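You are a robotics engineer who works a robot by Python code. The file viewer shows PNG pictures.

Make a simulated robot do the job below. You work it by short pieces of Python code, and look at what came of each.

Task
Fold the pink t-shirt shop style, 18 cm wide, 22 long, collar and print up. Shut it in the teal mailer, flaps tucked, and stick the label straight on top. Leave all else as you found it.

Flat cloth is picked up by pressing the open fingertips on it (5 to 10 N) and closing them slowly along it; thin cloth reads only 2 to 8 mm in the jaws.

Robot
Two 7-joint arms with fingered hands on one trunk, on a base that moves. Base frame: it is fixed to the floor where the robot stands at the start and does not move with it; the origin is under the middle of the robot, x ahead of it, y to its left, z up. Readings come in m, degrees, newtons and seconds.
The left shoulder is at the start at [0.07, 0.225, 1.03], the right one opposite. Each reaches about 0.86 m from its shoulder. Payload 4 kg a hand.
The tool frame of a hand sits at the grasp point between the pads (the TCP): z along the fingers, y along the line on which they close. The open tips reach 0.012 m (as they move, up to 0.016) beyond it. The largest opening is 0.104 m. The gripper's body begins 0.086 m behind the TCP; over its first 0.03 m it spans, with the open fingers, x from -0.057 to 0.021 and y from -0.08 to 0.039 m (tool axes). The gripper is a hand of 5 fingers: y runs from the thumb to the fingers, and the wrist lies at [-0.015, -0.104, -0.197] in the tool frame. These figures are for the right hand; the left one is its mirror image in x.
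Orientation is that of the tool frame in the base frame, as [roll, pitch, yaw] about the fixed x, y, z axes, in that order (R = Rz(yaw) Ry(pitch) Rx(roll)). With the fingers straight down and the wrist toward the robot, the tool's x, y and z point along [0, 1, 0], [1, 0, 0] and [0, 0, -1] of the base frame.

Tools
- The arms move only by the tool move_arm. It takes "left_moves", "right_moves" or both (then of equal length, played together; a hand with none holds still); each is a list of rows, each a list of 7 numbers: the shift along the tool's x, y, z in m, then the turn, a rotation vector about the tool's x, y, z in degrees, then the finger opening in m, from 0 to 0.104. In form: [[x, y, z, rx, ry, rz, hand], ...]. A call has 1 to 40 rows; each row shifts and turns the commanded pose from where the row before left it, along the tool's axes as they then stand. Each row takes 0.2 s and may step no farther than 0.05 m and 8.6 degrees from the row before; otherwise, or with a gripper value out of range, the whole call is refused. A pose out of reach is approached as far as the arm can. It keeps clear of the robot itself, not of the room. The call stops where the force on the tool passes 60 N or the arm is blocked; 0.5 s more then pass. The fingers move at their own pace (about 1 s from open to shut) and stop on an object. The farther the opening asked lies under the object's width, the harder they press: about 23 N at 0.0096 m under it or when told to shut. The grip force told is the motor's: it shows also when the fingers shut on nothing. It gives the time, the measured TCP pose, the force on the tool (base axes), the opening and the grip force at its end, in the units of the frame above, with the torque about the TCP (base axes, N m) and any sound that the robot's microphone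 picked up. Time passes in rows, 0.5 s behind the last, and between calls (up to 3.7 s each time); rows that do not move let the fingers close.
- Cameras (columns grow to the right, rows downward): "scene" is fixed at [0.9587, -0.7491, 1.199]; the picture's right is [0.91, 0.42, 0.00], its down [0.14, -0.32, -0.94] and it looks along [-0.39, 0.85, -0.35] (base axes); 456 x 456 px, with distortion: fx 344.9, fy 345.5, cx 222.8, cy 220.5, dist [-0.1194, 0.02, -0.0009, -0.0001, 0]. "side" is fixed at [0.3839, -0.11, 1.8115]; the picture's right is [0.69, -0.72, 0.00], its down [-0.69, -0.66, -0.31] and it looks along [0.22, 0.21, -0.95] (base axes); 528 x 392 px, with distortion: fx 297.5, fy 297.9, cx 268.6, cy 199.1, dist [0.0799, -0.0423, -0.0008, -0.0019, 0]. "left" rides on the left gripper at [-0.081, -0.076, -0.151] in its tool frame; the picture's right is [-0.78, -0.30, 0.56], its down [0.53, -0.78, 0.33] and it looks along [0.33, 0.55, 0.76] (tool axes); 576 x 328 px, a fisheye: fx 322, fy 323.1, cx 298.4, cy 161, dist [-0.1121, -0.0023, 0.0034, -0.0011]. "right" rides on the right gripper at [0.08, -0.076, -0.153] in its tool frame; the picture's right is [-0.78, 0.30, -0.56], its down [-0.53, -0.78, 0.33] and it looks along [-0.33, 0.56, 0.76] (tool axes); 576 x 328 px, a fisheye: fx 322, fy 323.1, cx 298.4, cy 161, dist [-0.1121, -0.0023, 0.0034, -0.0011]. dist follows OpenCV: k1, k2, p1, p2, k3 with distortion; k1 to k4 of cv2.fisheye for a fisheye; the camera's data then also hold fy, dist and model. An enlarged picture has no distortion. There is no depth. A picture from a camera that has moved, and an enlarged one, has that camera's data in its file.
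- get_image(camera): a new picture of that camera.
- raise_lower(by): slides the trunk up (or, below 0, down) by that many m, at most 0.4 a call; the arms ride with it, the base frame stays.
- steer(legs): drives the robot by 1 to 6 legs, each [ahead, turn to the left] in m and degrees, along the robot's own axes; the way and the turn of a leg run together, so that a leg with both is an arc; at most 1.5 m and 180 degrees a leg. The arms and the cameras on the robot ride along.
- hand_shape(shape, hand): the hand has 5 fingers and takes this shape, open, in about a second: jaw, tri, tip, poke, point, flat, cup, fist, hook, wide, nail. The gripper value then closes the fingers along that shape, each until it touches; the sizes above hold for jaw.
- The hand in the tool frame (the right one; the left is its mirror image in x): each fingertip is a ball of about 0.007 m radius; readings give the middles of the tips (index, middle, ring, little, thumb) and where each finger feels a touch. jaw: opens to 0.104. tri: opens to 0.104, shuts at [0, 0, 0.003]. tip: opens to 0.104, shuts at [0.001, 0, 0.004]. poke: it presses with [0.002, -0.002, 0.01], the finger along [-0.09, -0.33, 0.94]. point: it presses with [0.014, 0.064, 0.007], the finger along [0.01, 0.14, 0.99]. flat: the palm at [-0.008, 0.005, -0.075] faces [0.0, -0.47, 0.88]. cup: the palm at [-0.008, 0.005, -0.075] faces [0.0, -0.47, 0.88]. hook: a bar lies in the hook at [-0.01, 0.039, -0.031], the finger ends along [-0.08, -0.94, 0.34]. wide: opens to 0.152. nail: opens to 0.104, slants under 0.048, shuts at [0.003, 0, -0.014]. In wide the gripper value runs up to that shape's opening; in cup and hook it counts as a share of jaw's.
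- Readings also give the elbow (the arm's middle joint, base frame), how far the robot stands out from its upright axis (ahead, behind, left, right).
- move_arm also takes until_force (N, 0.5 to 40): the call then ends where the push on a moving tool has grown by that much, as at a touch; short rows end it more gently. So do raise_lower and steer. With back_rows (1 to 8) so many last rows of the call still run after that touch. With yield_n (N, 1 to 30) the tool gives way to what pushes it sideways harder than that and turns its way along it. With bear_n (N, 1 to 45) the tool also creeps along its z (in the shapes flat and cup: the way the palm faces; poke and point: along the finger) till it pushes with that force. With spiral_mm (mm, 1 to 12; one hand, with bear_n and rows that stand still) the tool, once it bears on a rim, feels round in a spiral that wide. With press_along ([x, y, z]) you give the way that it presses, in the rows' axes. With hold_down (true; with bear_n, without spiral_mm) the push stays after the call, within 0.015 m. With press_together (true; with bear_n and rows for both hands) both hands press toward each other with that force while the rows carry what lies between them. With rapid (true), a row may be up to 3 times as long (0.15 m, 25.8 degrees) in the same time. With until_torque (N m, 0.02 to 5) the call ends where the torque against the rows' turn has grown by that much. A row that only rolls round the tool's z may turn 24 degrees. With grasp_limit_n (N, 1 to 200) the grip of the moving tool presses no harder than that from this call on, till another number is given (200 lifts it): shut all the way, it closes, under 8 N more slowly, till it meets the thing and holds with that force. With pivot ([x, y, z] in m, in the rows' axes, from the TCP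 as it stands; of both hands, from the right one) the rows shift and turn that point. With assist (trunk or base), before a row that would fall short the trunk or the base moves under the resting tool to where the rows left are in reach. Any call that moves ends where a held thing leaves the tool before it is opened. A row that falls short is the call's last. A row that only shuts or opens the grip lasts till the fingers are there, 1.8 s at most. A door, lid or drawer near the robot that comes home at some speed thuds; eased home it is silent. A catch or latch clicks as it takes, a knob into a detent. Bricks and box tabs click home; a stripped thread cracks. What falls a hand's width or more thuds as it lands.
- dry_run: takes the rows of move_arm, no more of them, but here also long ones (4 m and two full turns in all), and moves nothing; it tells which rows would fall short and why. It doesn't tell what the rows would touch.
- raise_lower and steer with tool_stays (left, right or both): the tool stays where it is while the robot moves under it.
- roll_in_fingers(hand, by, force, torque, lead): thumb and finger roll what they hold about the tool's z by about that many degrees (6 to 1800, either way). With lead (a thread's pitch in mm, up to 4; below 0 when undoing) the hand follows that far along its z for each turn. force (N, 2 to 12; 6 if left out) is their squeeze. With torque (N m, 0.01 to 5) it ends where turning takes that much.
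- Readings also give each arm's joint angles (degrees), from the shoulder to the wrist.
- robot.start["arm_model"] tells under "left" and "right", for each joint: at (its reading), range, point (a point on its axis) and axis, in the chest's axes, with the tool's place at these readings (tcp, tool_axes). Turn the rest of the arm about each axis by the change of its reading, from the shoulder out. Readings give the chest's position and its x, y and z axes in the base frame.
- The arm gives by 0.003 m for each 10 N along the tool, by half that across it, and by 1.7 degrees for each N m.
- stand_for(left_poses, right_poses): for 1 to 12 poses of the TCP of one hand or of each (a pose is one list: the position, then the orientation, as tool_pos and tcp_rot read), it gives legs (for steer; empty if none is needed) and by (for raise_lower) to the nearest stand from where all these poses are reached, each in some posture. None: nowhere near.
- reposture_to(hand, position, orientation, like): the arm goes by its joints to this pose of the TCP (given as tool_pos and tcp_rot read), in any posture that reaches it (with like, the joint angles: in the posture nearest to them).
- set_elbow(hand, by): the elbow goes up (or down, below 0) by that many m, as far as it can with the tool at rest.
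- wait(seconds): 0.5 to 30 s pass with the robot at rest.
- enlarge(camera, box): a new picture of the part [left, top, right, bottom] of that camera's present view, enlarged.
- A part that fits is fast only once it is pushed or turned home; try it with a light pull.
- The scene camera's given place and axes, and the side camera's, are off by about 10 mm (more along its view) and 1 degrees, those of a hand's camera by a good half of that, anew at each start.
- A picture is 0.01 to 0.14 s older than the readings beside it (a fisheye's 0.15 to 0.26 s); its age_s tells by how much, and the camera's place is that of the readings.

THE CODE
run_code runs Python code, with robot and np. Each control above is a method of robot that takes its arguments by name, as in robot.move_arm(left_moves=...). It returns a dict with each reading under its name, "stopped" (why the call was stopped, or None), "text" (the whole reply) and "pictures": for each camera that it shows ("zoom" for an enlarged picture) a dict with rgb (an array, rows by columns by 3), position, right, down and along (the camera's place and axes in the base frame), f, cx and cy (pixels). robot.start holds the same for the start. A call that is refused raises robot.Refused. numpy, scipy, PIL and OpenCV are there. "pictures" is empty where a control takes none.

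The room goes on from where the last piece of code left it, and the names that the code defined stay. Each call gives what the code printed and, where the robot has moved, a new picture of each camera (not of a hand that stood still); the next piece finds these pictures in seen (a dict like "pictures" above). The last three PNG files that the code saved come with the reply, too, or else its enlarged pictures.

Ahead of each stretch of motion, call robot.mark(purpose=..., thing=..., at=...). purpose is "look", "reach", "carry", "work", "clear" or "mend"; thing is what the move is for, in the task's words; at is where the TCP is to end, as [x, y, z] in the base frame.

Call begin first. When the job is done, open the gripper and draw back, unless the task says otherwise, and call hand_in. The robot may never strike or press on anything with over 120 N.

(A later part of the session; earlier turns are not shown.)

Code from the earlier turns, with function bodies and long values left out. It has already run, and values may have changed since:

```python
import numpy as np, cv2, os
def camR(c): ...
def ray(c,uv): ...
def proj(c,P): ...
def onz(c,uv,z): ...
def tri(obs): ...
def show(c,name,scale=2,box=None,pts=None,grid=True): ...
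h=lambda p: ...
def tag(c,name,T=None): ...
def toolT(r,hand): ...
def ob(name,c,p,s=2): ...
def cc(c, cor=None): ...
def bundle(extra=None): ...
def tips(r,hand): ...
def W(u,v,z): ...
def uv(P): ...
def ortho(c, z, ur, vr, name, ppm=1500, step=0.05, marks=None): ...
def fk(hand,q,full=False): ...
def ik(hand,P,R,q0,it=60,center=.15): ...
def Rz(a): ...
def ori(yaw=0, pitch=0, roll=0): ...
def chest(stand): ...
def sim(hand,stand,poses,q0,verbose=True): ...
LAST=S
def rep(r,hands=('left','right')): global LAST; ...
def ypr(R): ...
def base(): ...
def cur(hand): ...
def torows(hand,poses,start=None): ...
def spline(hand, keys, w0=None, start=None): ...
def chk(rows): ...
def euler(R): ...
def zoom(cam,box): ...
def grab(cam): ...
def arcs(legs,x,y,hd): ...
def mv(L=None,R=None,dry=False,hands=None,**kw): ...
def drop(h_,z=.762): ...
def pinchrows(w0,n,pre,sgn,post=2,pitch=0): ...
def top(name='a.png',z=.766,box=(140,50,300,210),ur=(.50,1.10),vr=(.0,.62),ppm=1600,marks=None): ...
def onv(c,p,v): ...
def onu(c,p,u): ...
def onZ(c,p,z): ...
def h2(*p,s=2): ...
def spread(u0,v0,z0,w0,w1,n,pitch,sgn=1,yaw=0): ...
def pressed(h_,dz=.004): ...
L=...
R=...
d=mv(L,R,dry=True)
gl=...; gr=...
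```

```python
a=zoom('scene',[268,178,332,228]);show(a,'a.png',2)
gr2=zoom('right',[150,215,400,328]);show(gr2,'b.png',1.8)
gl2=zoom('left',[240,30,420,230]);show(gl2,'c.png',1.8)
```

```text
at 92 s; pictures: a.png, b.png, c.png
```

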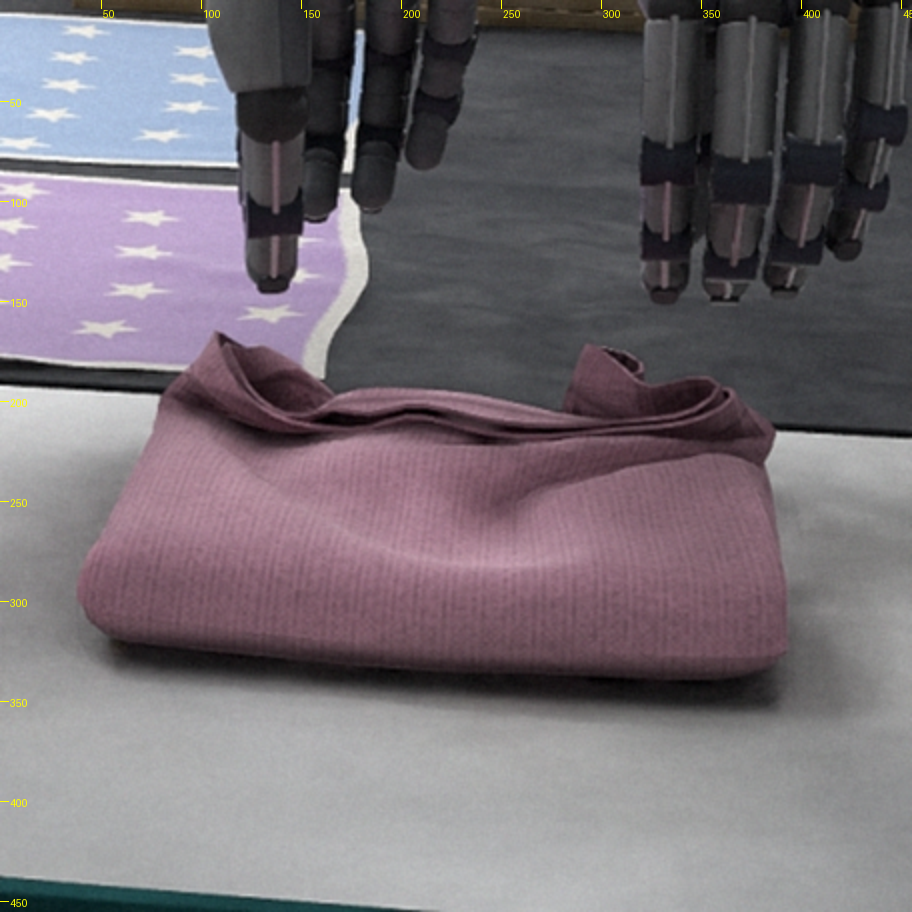

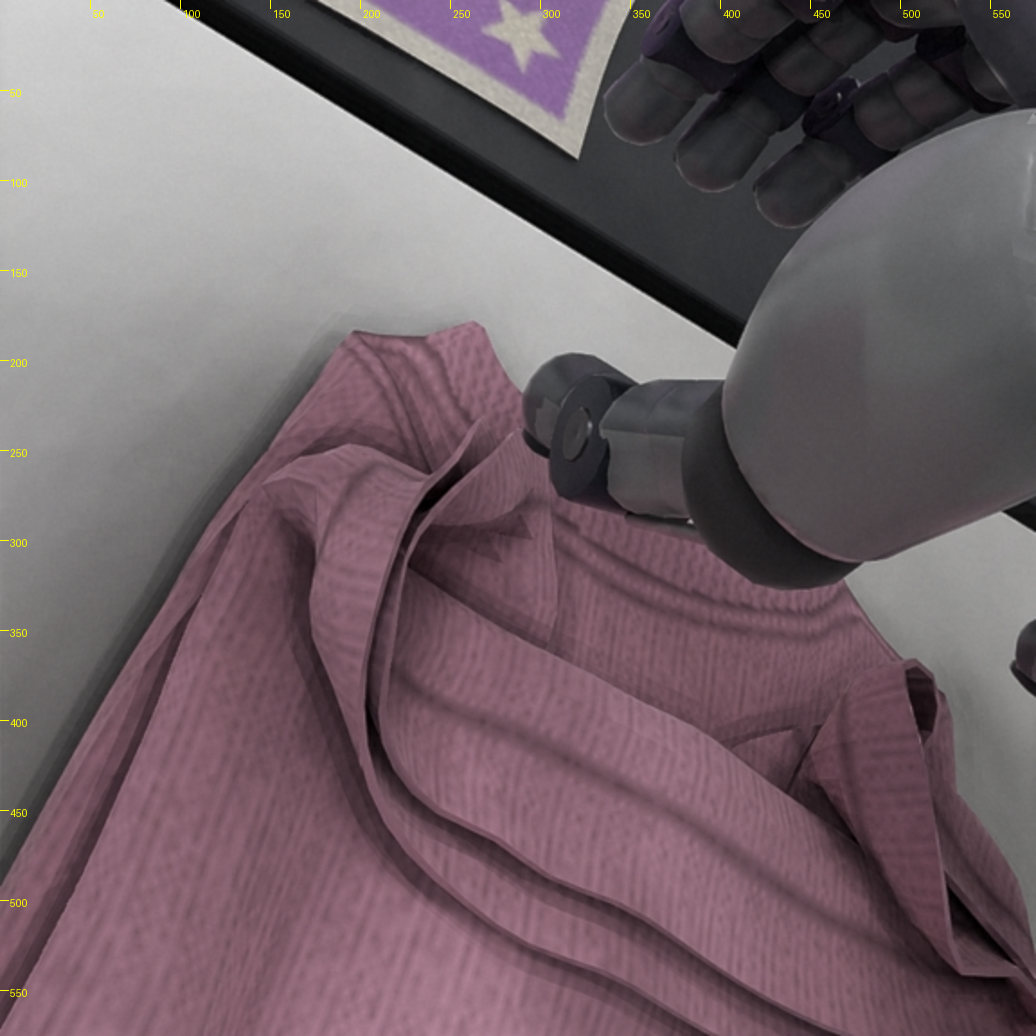

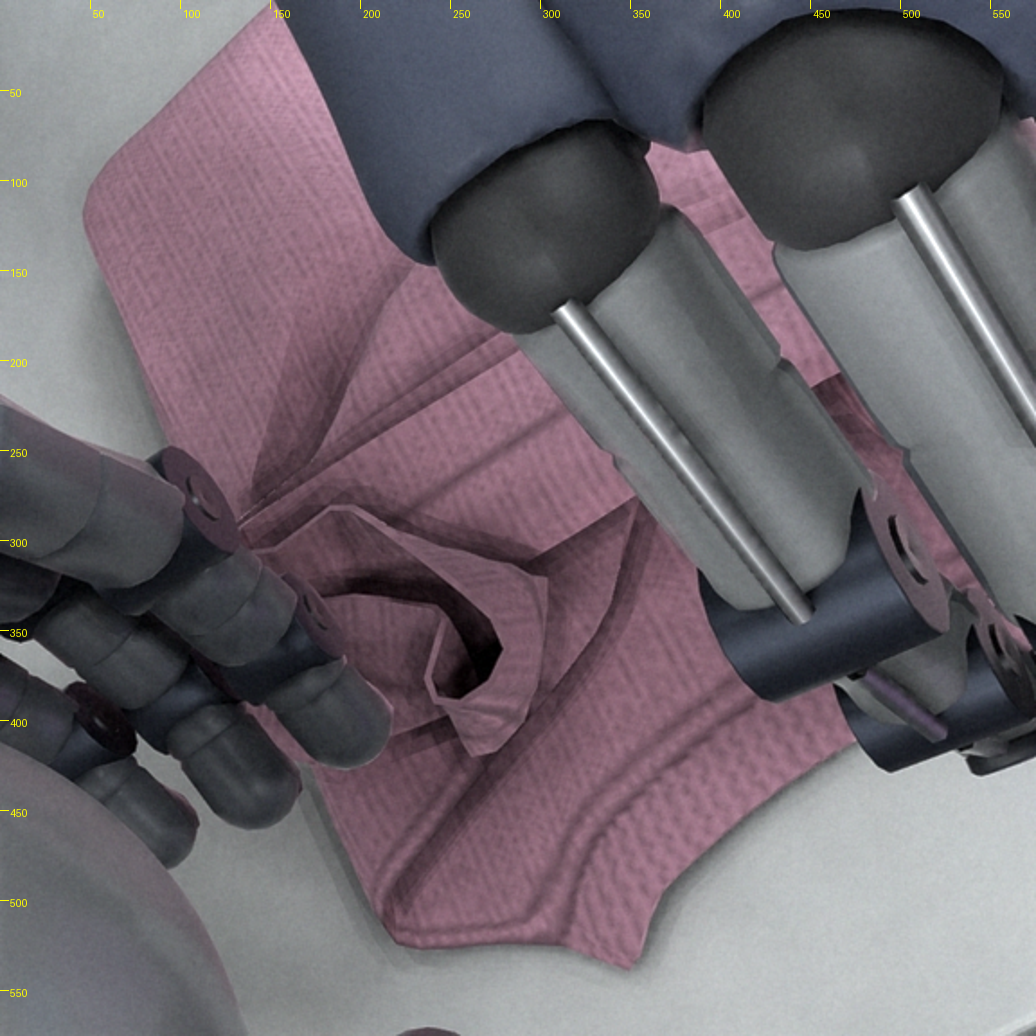

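```python
for z in(.785,.792,.80):
    print(z,onZ(gr2,h2((600,975),(700,730),(380,810),(560,660),(940,960),s=1.8),z).round(3).tolist())
    print('  sc',onZ(a,h2((420,420),(500,440),(420,390),(290,432)),z).round(3).tolist())
print(onv(a,h2((218,333),(595,346),(420,390)),.485))
print(onv(a,h2((430,560),(430,670),(100,545),(785,580)),.335))
ortho(gr2,.79,(.68,.92),(.36,.56),'a.png',ppm=4000,step=.02)
ortho(gl2,.79,(.68,.92),(.30,.56),'b.png',ppm=3500,step=.02)
```

```text
0.785 [[0.79, 0.447, 0.785], [0.802, 0.485, 0.785], [0.745, 0.458, 0.785], [0.769, 0.486, 0.785], [0.868, 0.465, 0.785]]
  sc [[0.785, 0.482, 0.785], [0.808, 0.466, 0.785], [0.784, 0.514, 0.785], [0.748, 0.462, 0.785]]
0.792 [[0.785, 0.447, 0.792], [0.797, 0.483, 0.792], [0.742, 0.457, 0.792], [0.765, 0.484, 0.792], [0.86, 0.464, 0.792]]
  sc [[0.785, 0.459, 0.792], [0.808, 0.443, 0.792], [0.784, 0.49, 0.792], [0.748, 0.439, 0.792]]
0.8 [[0.779, 0.447, 0.8], [0.79, 0.481, 0.8], [0.738, 0.456, 0.8], [0.76, 0.482, 0.8], [0.85, 0.463, 0.8]]
  sc [[0.785, 0.432, 0.8], [0.808, 0.417, 0.8], [0.784, 0.462, 0.8], [0.749, 0.412, 0.8]]
[[0.724  0.485  0.8075]
 [0.8335 0.485  0.8099]
 [0.7842 0.485  0.7934]]
[[0.7907 0.335  0.7899]
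 [0.7929 0.335  0.7585]
 [0.7026 0.335  0.788 ]
 [0.8828 0.335  0.7907]]
at 92 s; pictures: a.png, b.png
```

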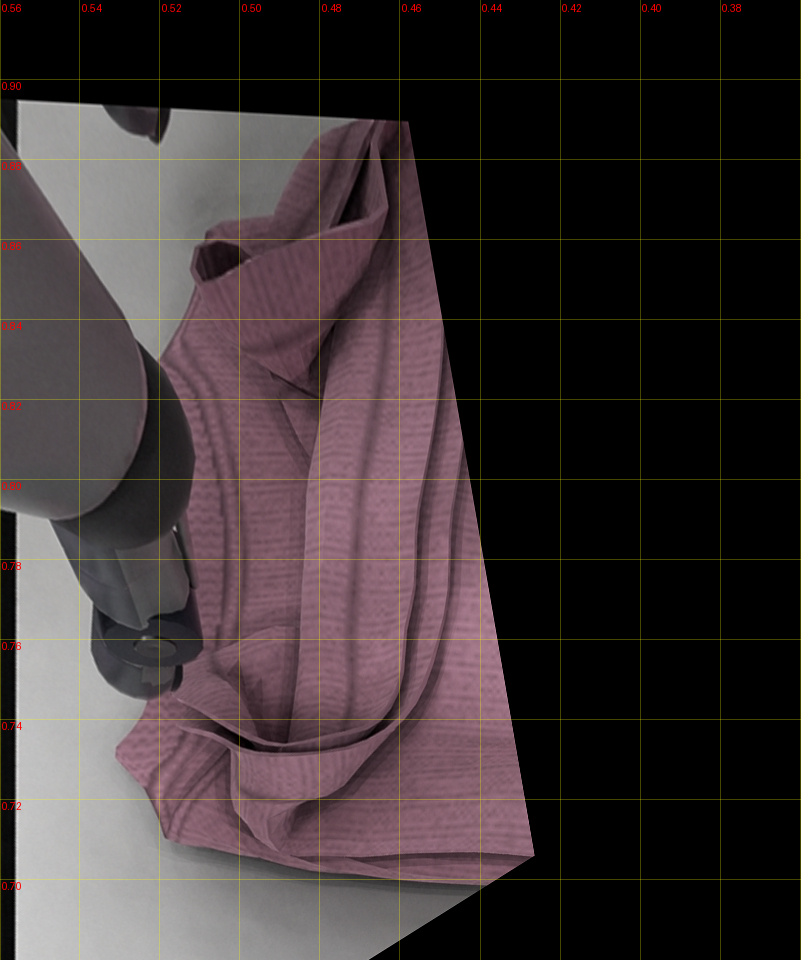

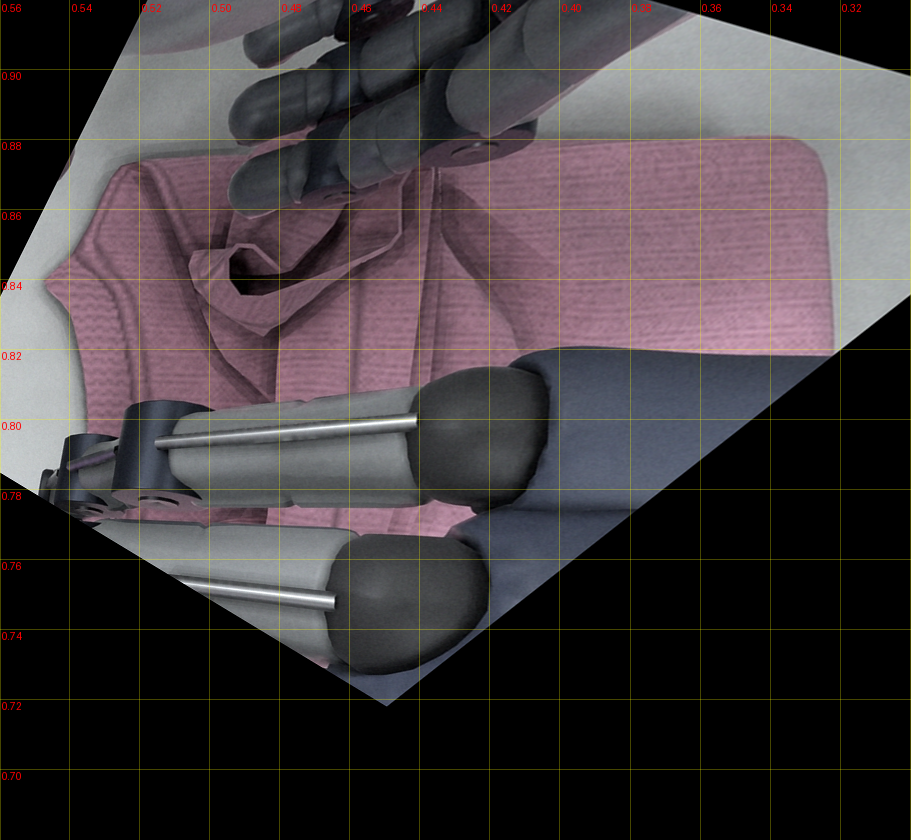

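```python
robot.mark(purpose='work',thing='pink t-shirt',at=W(.76,.465,.788).tolist())
def spread2(pin,yaw,sgn,w0,w1,n,p0,p1,u):
    # pin: (v,z) of the middle of the digit that stays; sgn=+1 thumb stays, -1 fingers stay
    out=[]
    for i in range(0,n+1):
        w=w0+(w1-w0)*i/n; R_=ori(yaw,p0+(p1-p0)*i/n); y=uv(R_[:,1]); z=uv(R_[:,2])
        out.append((np.array([u,pin[0],pin[1]])+sgn*y*(w/2+.007)-z*.003,R_,w))
    return out
sR=spread2((.402,.781),90,1,.008,.104,12,8,2,.760); sL=spread2((.402,.782),-90,-1,.008,.104,12,-6,-1,.856)
up=np.array([0,0,1.])
L=spline('left',[(5,sL[0][0]+[0,.025,.046],sL[0][1],.01),(8,sL[0][0]+.02*up,sL[0][1],.008),(11,*sL[0])],w0=.04)+sL[1:]
R=spline('right',[(5,sR[0][0]+[-.008,.025,.046],sR[0][1],.01),(8,sR[0][0]+.02*up,sR[0][1],.008),(11,*sR[0])],w0=.04)+sR[1:]
print(L[10][0],L[-1][0],R[10][0],R[-1][0])
d=mv(L,R,dry=True)
if 'every row' in d['text']:
    mv(L,R)
    a=zoom('scene',[268,178,332,228]);show(a,'a.png',2)
    gr2=zoom('right',[150,70,400,328]);show(gr2,'b.png',1.7)
    gl2=zoom('left',[240,60,480,328]);show(gl2,'c.png',1.7)
```

```text
[0.856  0.4126 0.7861] [0.856  0.4609 0.786 ] [0.76   0.4125 0.7855] [0.76   0.4609 0.7861]
[(23, np.float64(0.025), np.float64(1.0)), (23, np.float64(0.025), np.float64(0.5))]
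every row is in reach
left fingertips at the last pose, as now bent (base frame): [[0.744, 0.597, 0.781], [0.761, 0.601, 0.781], [0.778, 0.603, 0.785], [0.793, 0.604, 0.797], [0.74, 0.651, 0.783]]
right fingertips at the last pose, as now bent (base frame): [[0.639, 0.631, 0.783], [0.656, 0.634, 0.783], [0.672, 0.637, 0.787], [0.687, 0.642, 0.799], [0.656, 0.578, 0.782]]
[(23, np.float64(0.025), np.float64(1.0)), (23, np.float64(0.025), np.float64(0.5))]
t=96.8 stopped: None
l uvz [0.8556 0.4606 0.7854] ypr [-90.  -1.   0.] F [-2.5  4.6  4.5] w 0.103 gf 0.0 q [ 55  30 -46  58  87 -85 -78]
r uvz [0.7597 0.4613 0.7865] ypr [90.2  2.3 -0.3] F [ 0.1 -0.4 -3.5] w 0.103 gf 0.0 q [ 68  -6 -86  59  86 -48 -30]
  | left joints allow a turn about the tool's z of: [50.0, -100.0]
  | right joints allow a turn about the tool's z of: [90.0, -30.0]
at 97 s; pictures: scene, right, left, side, a.png, b.png, c.png
```

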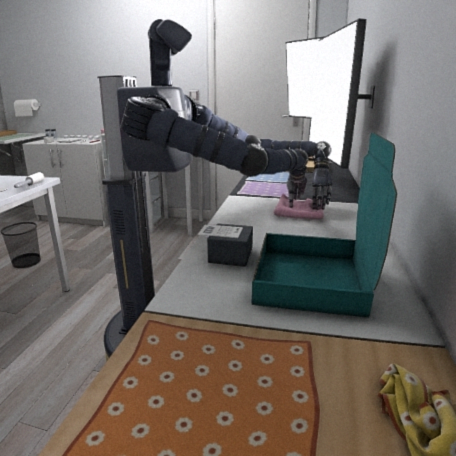

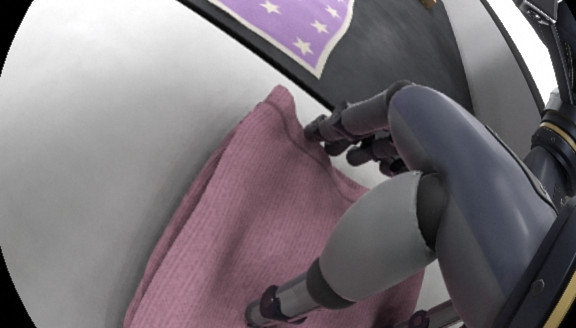

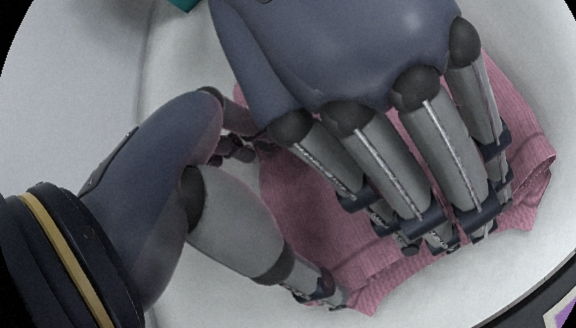

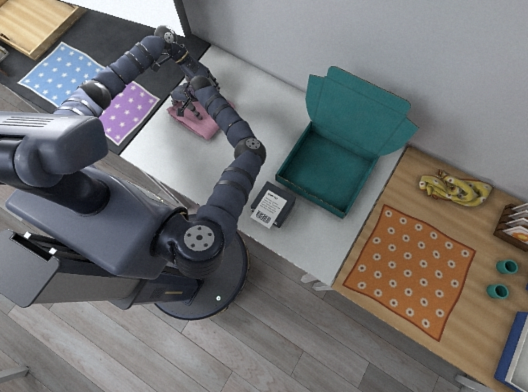

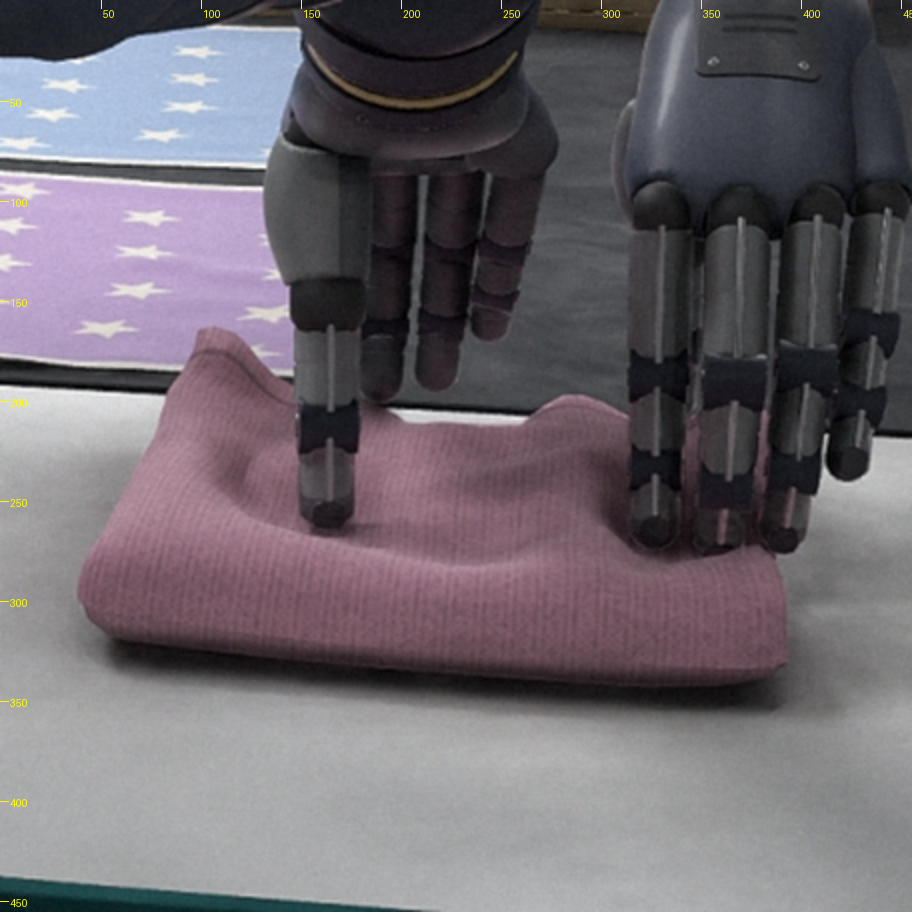

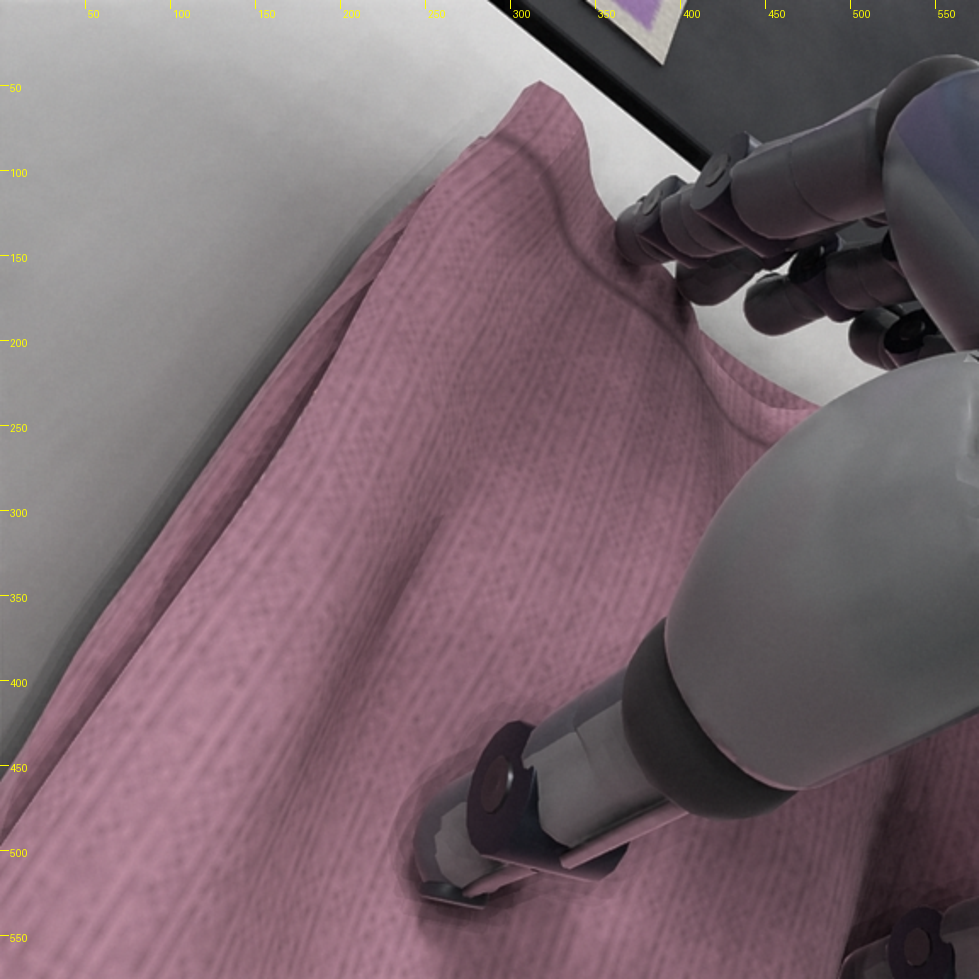

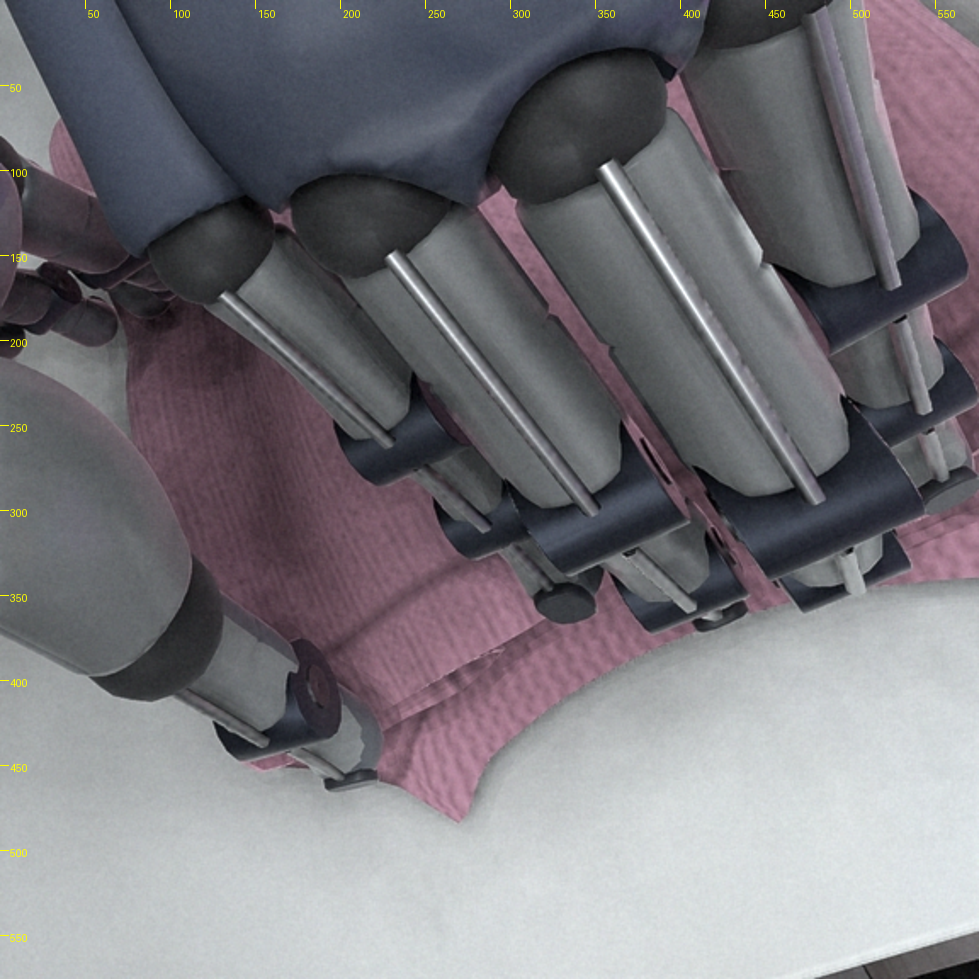

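```python
robot.mark(purpose='reach',thing='pink t-shirt',at=W(.858,.49,.812).tolist())
L=spline('left',[(3,(.856,.463,.815),ori(-90,0),.10),(8,(.858,.490,.815),ori(-90,5),.042)],w0=.104)
R=spline('right',[(3,(.758,.463,.818),ori(90,1),.10),(8,(.735,.491,.820),ori(90,-1),.042)],w0=.104)
d=mv(L,R,dry=True)
if 'every row' in d['text']:
    mv(L,R)
    for h_ in('left','right'): print(h_,uv(tips(LAST,h_)))
    c=top(z=.78,ur=(.62,.98),vr=(.24,.6),ppm=2700)
    gr2=zoom('right',[150,90,400,328]);show(gr2,'b.png',1.7,pts=proj(cc(gr2),drop('right',.78)))
    gl2=zoom('left',[240,90,460,320]);show(gl2,'c.png',1.7,pts=proj(cc(gl2),drop('left',.775)))
```

```text
[(8, np.float64(0.014), np.float64(1.3)), (8, np.float64(0.014), np.float64(0.5))]
every row is in reach
left fingertips at the last pose, as now bent (base frame): [[0.746, 0.599, 0.816], [0.764, 0.597, 0.816], [0.78, 0.602, 0.82], [0.794, 0.609, 0.839], [0.73, 0.711, 0.808]]
right fingertips at the last pose, as now bent (base frame): [[0.603, 0.684, 0.815], [0.619, 0.69, 0.814], [0.636, 0.694, 0.817], [0.651, 0.692, 0.836], [0.632, 0.57, 0.82]]
[(8, np.float64(0.014), np.float64(1.3)), (8, np.float64(0.014), np.float64(0.5))]
t=99.0 stopped: None
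l uvz [0.8581 0.4901 0.8142] ypr [-90.    5.1   0.5] F [-3.3  3.3  5.4] w 0.0451 gf 1.3 q [ 56  33 -41  55  92 -89 -83]
r uvz [0.7354 0.4906 0.8195] ypr [89.7 -1.2 -0.1] F [ 1.4 -1.  -3.7] w 0.0419 gf 0.1 q [ 73 -12 -88  60  85 -52 -20]
  | left joints allow a turn about the tool's z of: [40.0, -100.0]
  | right joints allow a turn about the tool's z of: [70.0, -20.0]
left [[0.8518 0.4606 0.8128]
 [0.869  0.4613 0.8124]
 [0.8848 0.4613 0.8164]
 [0.9014 0.4609 0.8298]
 [0.8587 0.5196 0.809 ]]
right [[0.7296 0.5168 0.8141]
 [0.747  0.5175 0.8162]
 [0.7622 0.5188 0.8176]
 [0.7777 0.5204 0.8311]
 [0.7353 0.4616 0.8168]]
at 99 s; pictures: scene, right, left, side, a.png, b.png, c.png
```

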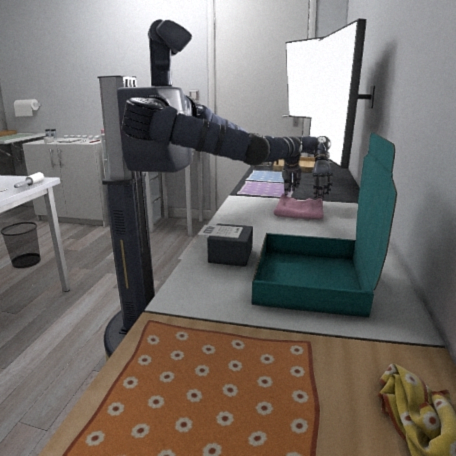

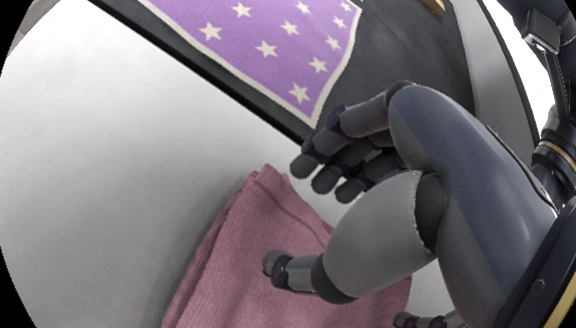

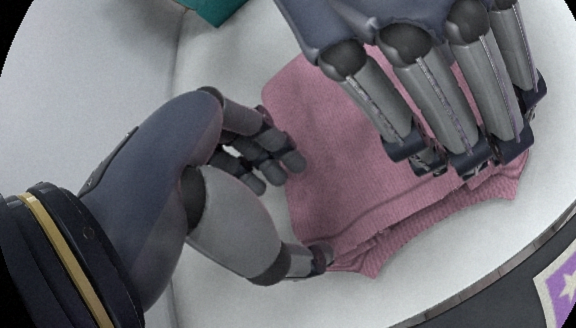

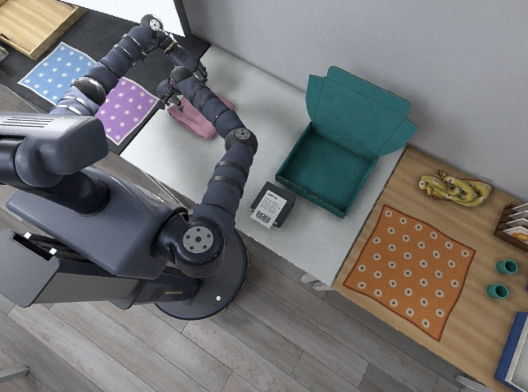

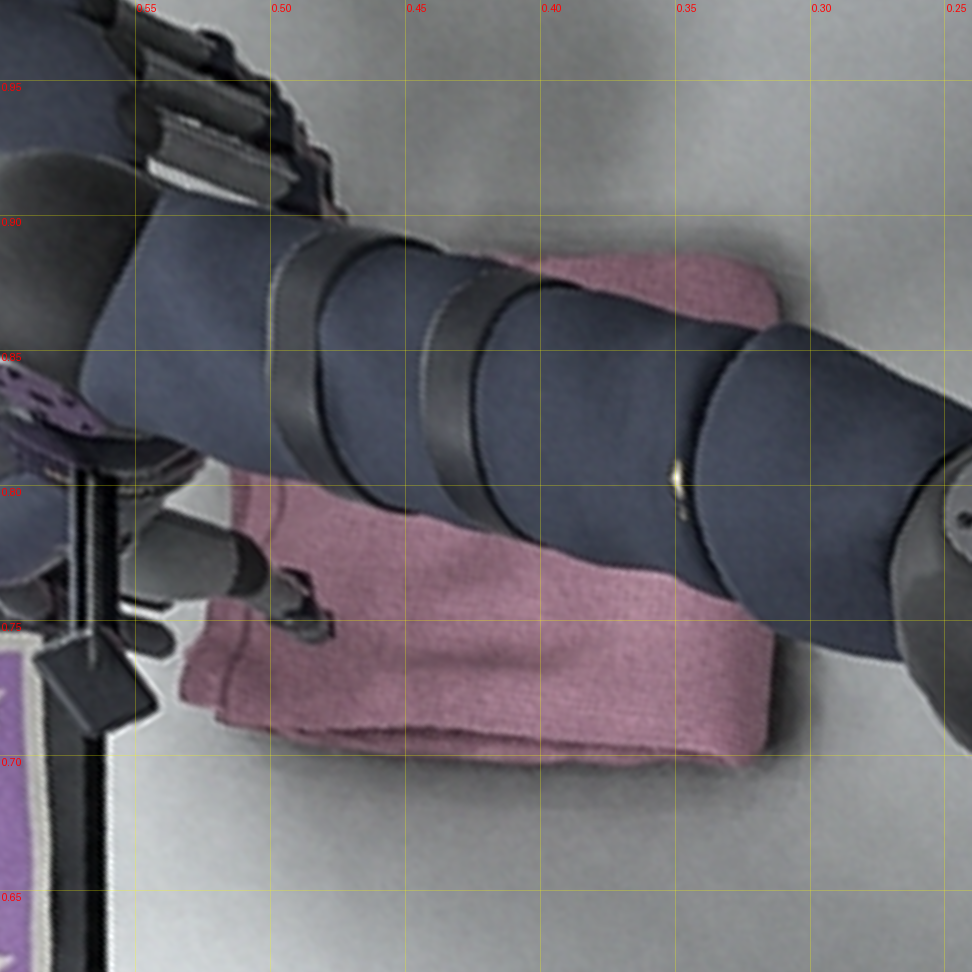

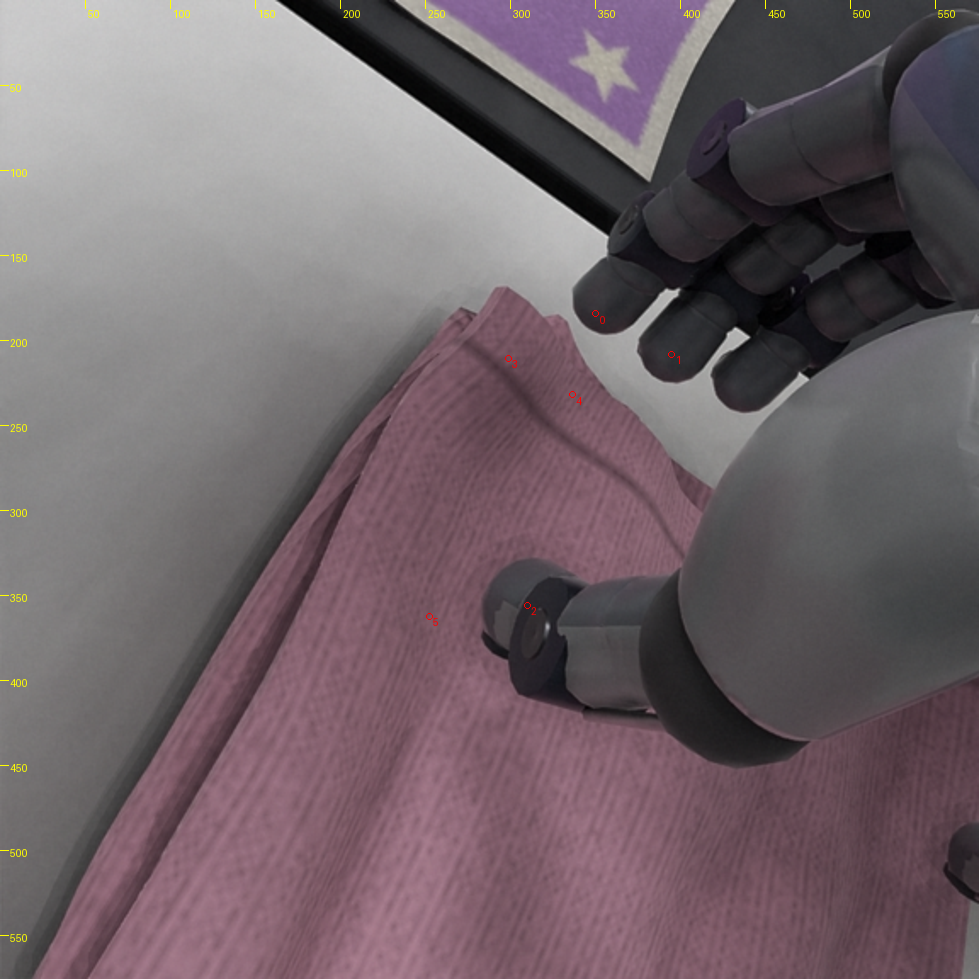

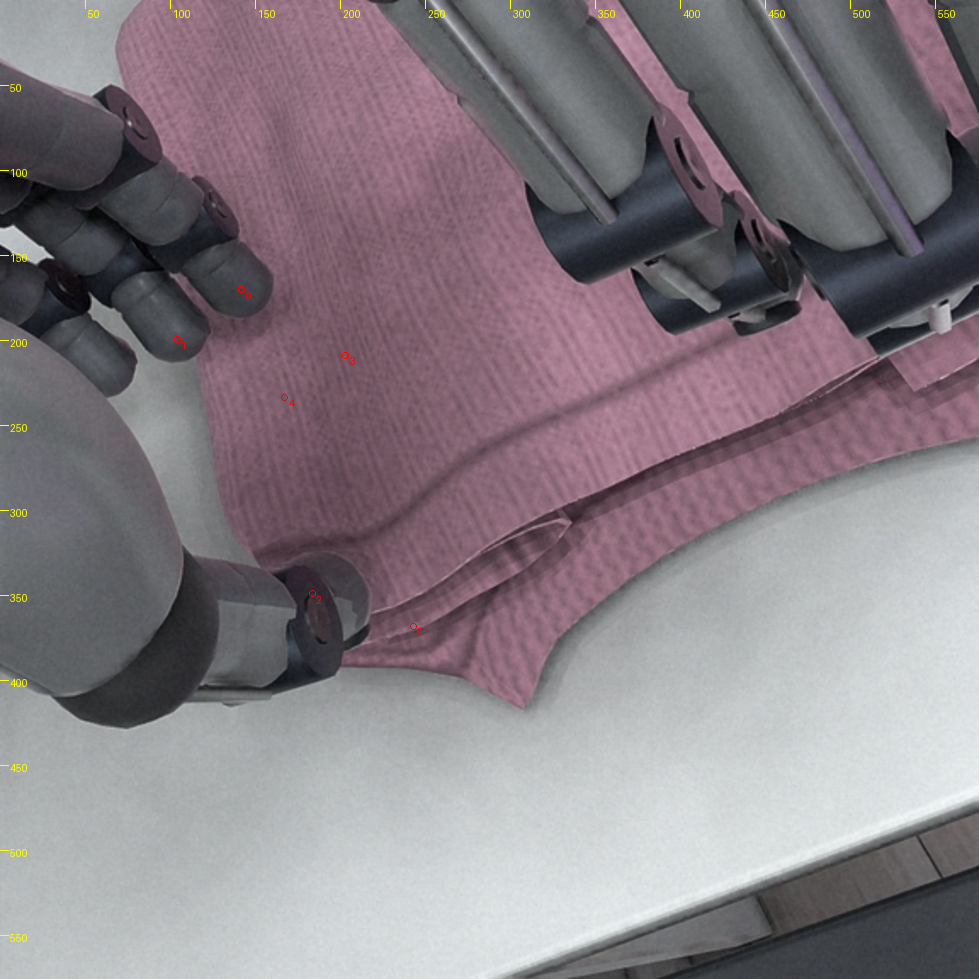

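```python
robot.mark(purpose='reach',thing='pink t-shirt',at=W(.858,.466,.778).tolist())
L=torows('left',spline('left',[(5,(.857,.487,.782),ori(-90,5),.042)],w0=.042))+pinchrows(.042,10,6,.9,pitch=5)
R=torows('right',spline('right',[(5,(.735,.490,.782),ori(90,-1),.042)],w0=.042))+pinchrows(.042,10,6,-1.0,pitch=-1)
mv(L,R,bear_n=9,grasp_limit_n=16)
for h_ in('left','right'): print(h_,uv(tips(LAST,h_)))
gr2=zoom('right',[150,90,400,328]);show(gr2,'b.png',1.7)
gl2=zoom('left',[240,90,480,320]);show(gl2,'c.png',1.7)
```

```text
[(23, np.float64(0.006), np.float64(0.1)), (23, np.float64(0.008), np.float64(0.1))]
t=104.1 stopped: None
l uvz [0.8558 0.4681 0.7803] ypr [-89.9   4.8  -0.4] F [-2.7  3.9  6.8] w 0.0058 gf 15.7 q [ 54  29 -42  52  90 -86 -84]
r uvz [0.7331 0.4733 0.7768] ypr [90.4 -0.1  0.1] F [ 2.3  3.8 10.1] w 0.0128 gf 15.8 q [ 68  -9 -88  60  83 -49 -24]
  | left_mean force: [-3.85, 3.52, 6.64]
  | right_mean force: [1.45, 3.58, 9.01]
  | left joints allow a turn about the tool's z of: [30.0, -110.0]
  | right joints allow a turn about the tool's z of: [80.0, -20.0]
left [[0.8497 0.4599 0.7779]
 [0.8657 0.461  0.7791]
 [0.8827 0.4637 0.7811]
 [0.899  0.4617 0.7929]
 [0.856  0.4675 0.7817]]
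right [[0.7267 0.4867 0.773 ]
 [0.7443 0.4861 0.7742]
 [0.7612 0.4831 0.7758]
 [0.776  0.4845 0.7883]
 [0.7307 0.4675 0.7763]]
at 104 s; pictures: scene, right, left, side, b.png, c.png
```

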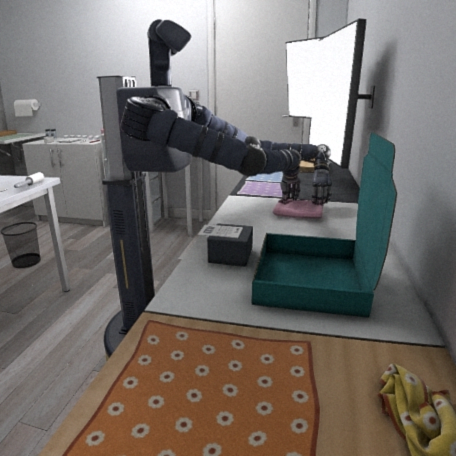

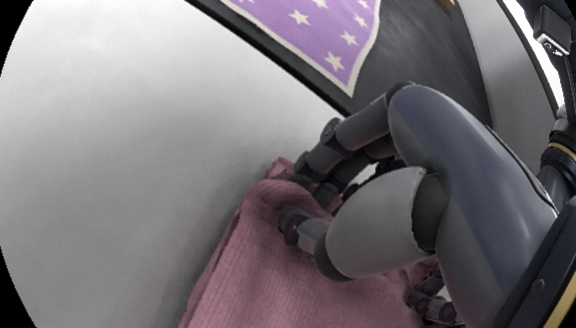

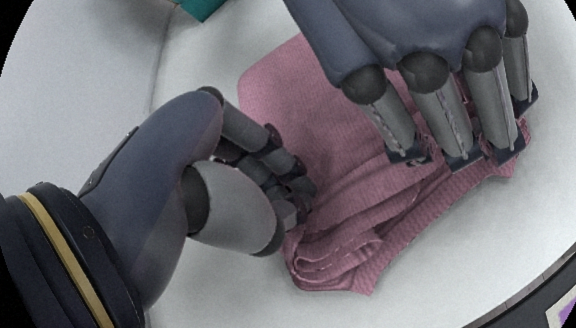

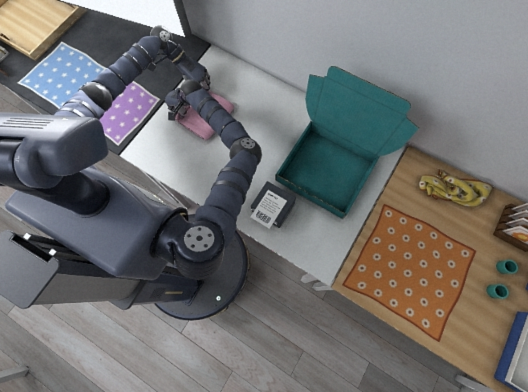

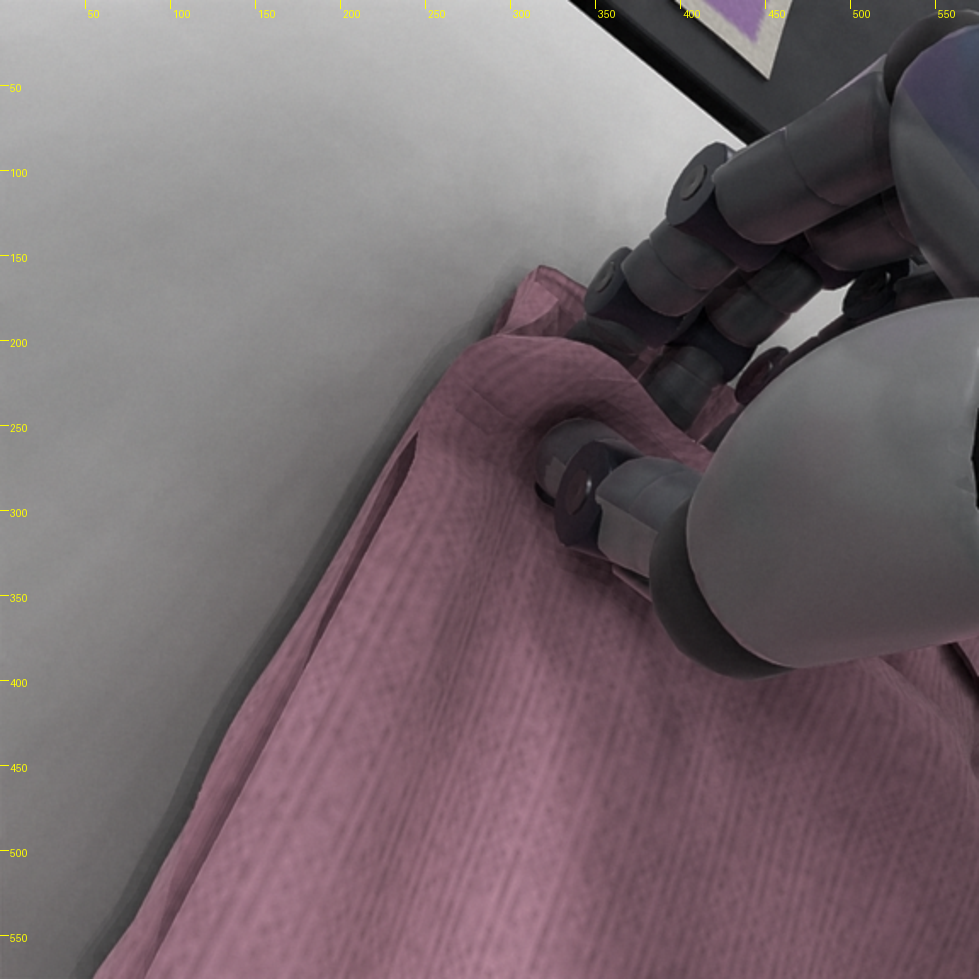

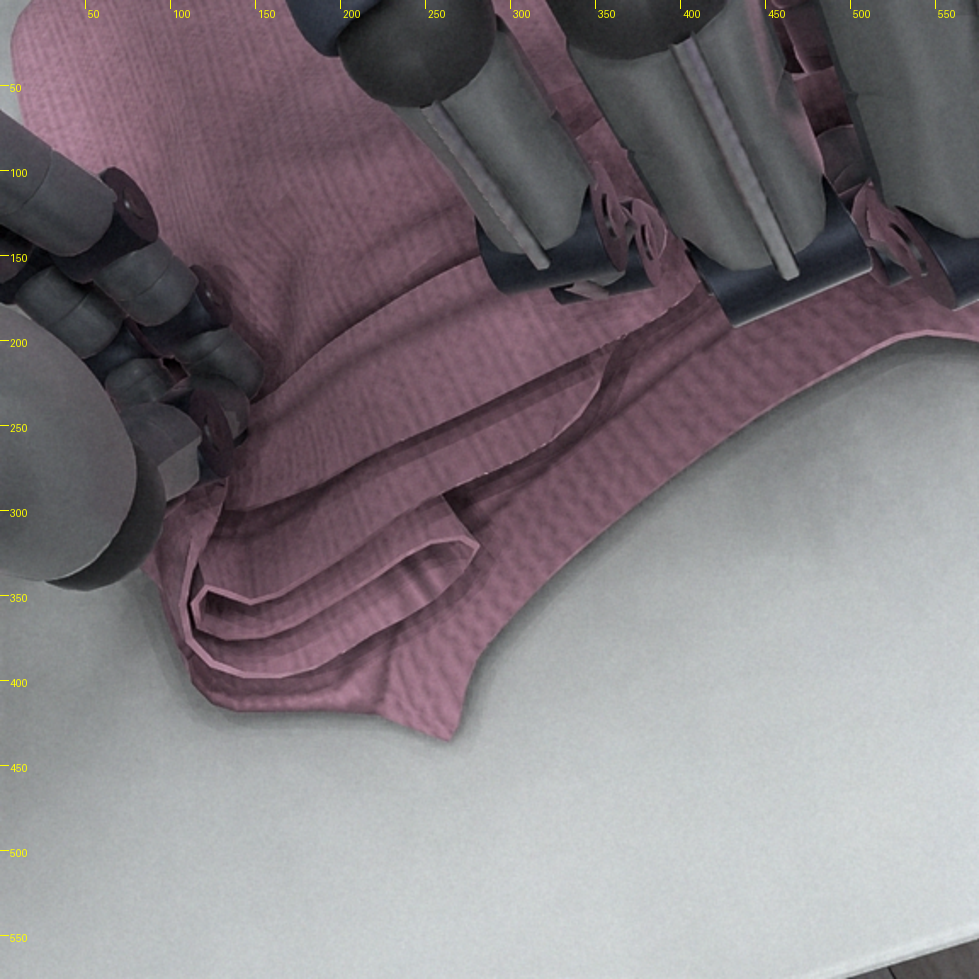

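```python
robot.mark(purpose='mend',thing='pink t-shirt',at=W(.857,.49,.776).tolist())
sl=pressed('left',.001)
L=spline('left',[(2,(.856,.472,.783),ori(-90,4),.012),(6,(.857,.490,.783),ori(-90,4),.046),(9,(.857,.490,.776),ori(-90,8),.046),(10,(.857,.490,.775),ori(-90,8),.046)],w0=0.0,start=sl)
mv(torows('left',L,sl))
print(uv(tips(LAST,'left')))
gl2=zoom('left',[240,90,480,320]);show(gl2,'c.png',1.7)
gl3=zoom('left',[430,90,576,230]);show(gl3,'b.png',1.7)
```

```text
[(10, np.float64(0.006), np.float64(1.9))]
t=106.4 stopped: None
l uvz [0.8571 0.4896 0.7769] ypr [-90.4   8.    0.3] F [-1.9  4.2  7.1] w 0.0464 gf 0.1 q [ 54  30 -40  47  93 -88 -91]
  | left joints allow a turn about the tool's z of: [20.0, -140.0]
[[0.8509 0.4595 0.777 ]
 [0.8684 0.4588 0.7772]
 [0.8844 0.4594 0.7816]
 [0.9    0.4581 0.7933]
 [0.8574 0.52   0.7696]]
at 107 s; pictures: scene, left, side, c.png, b.png
```

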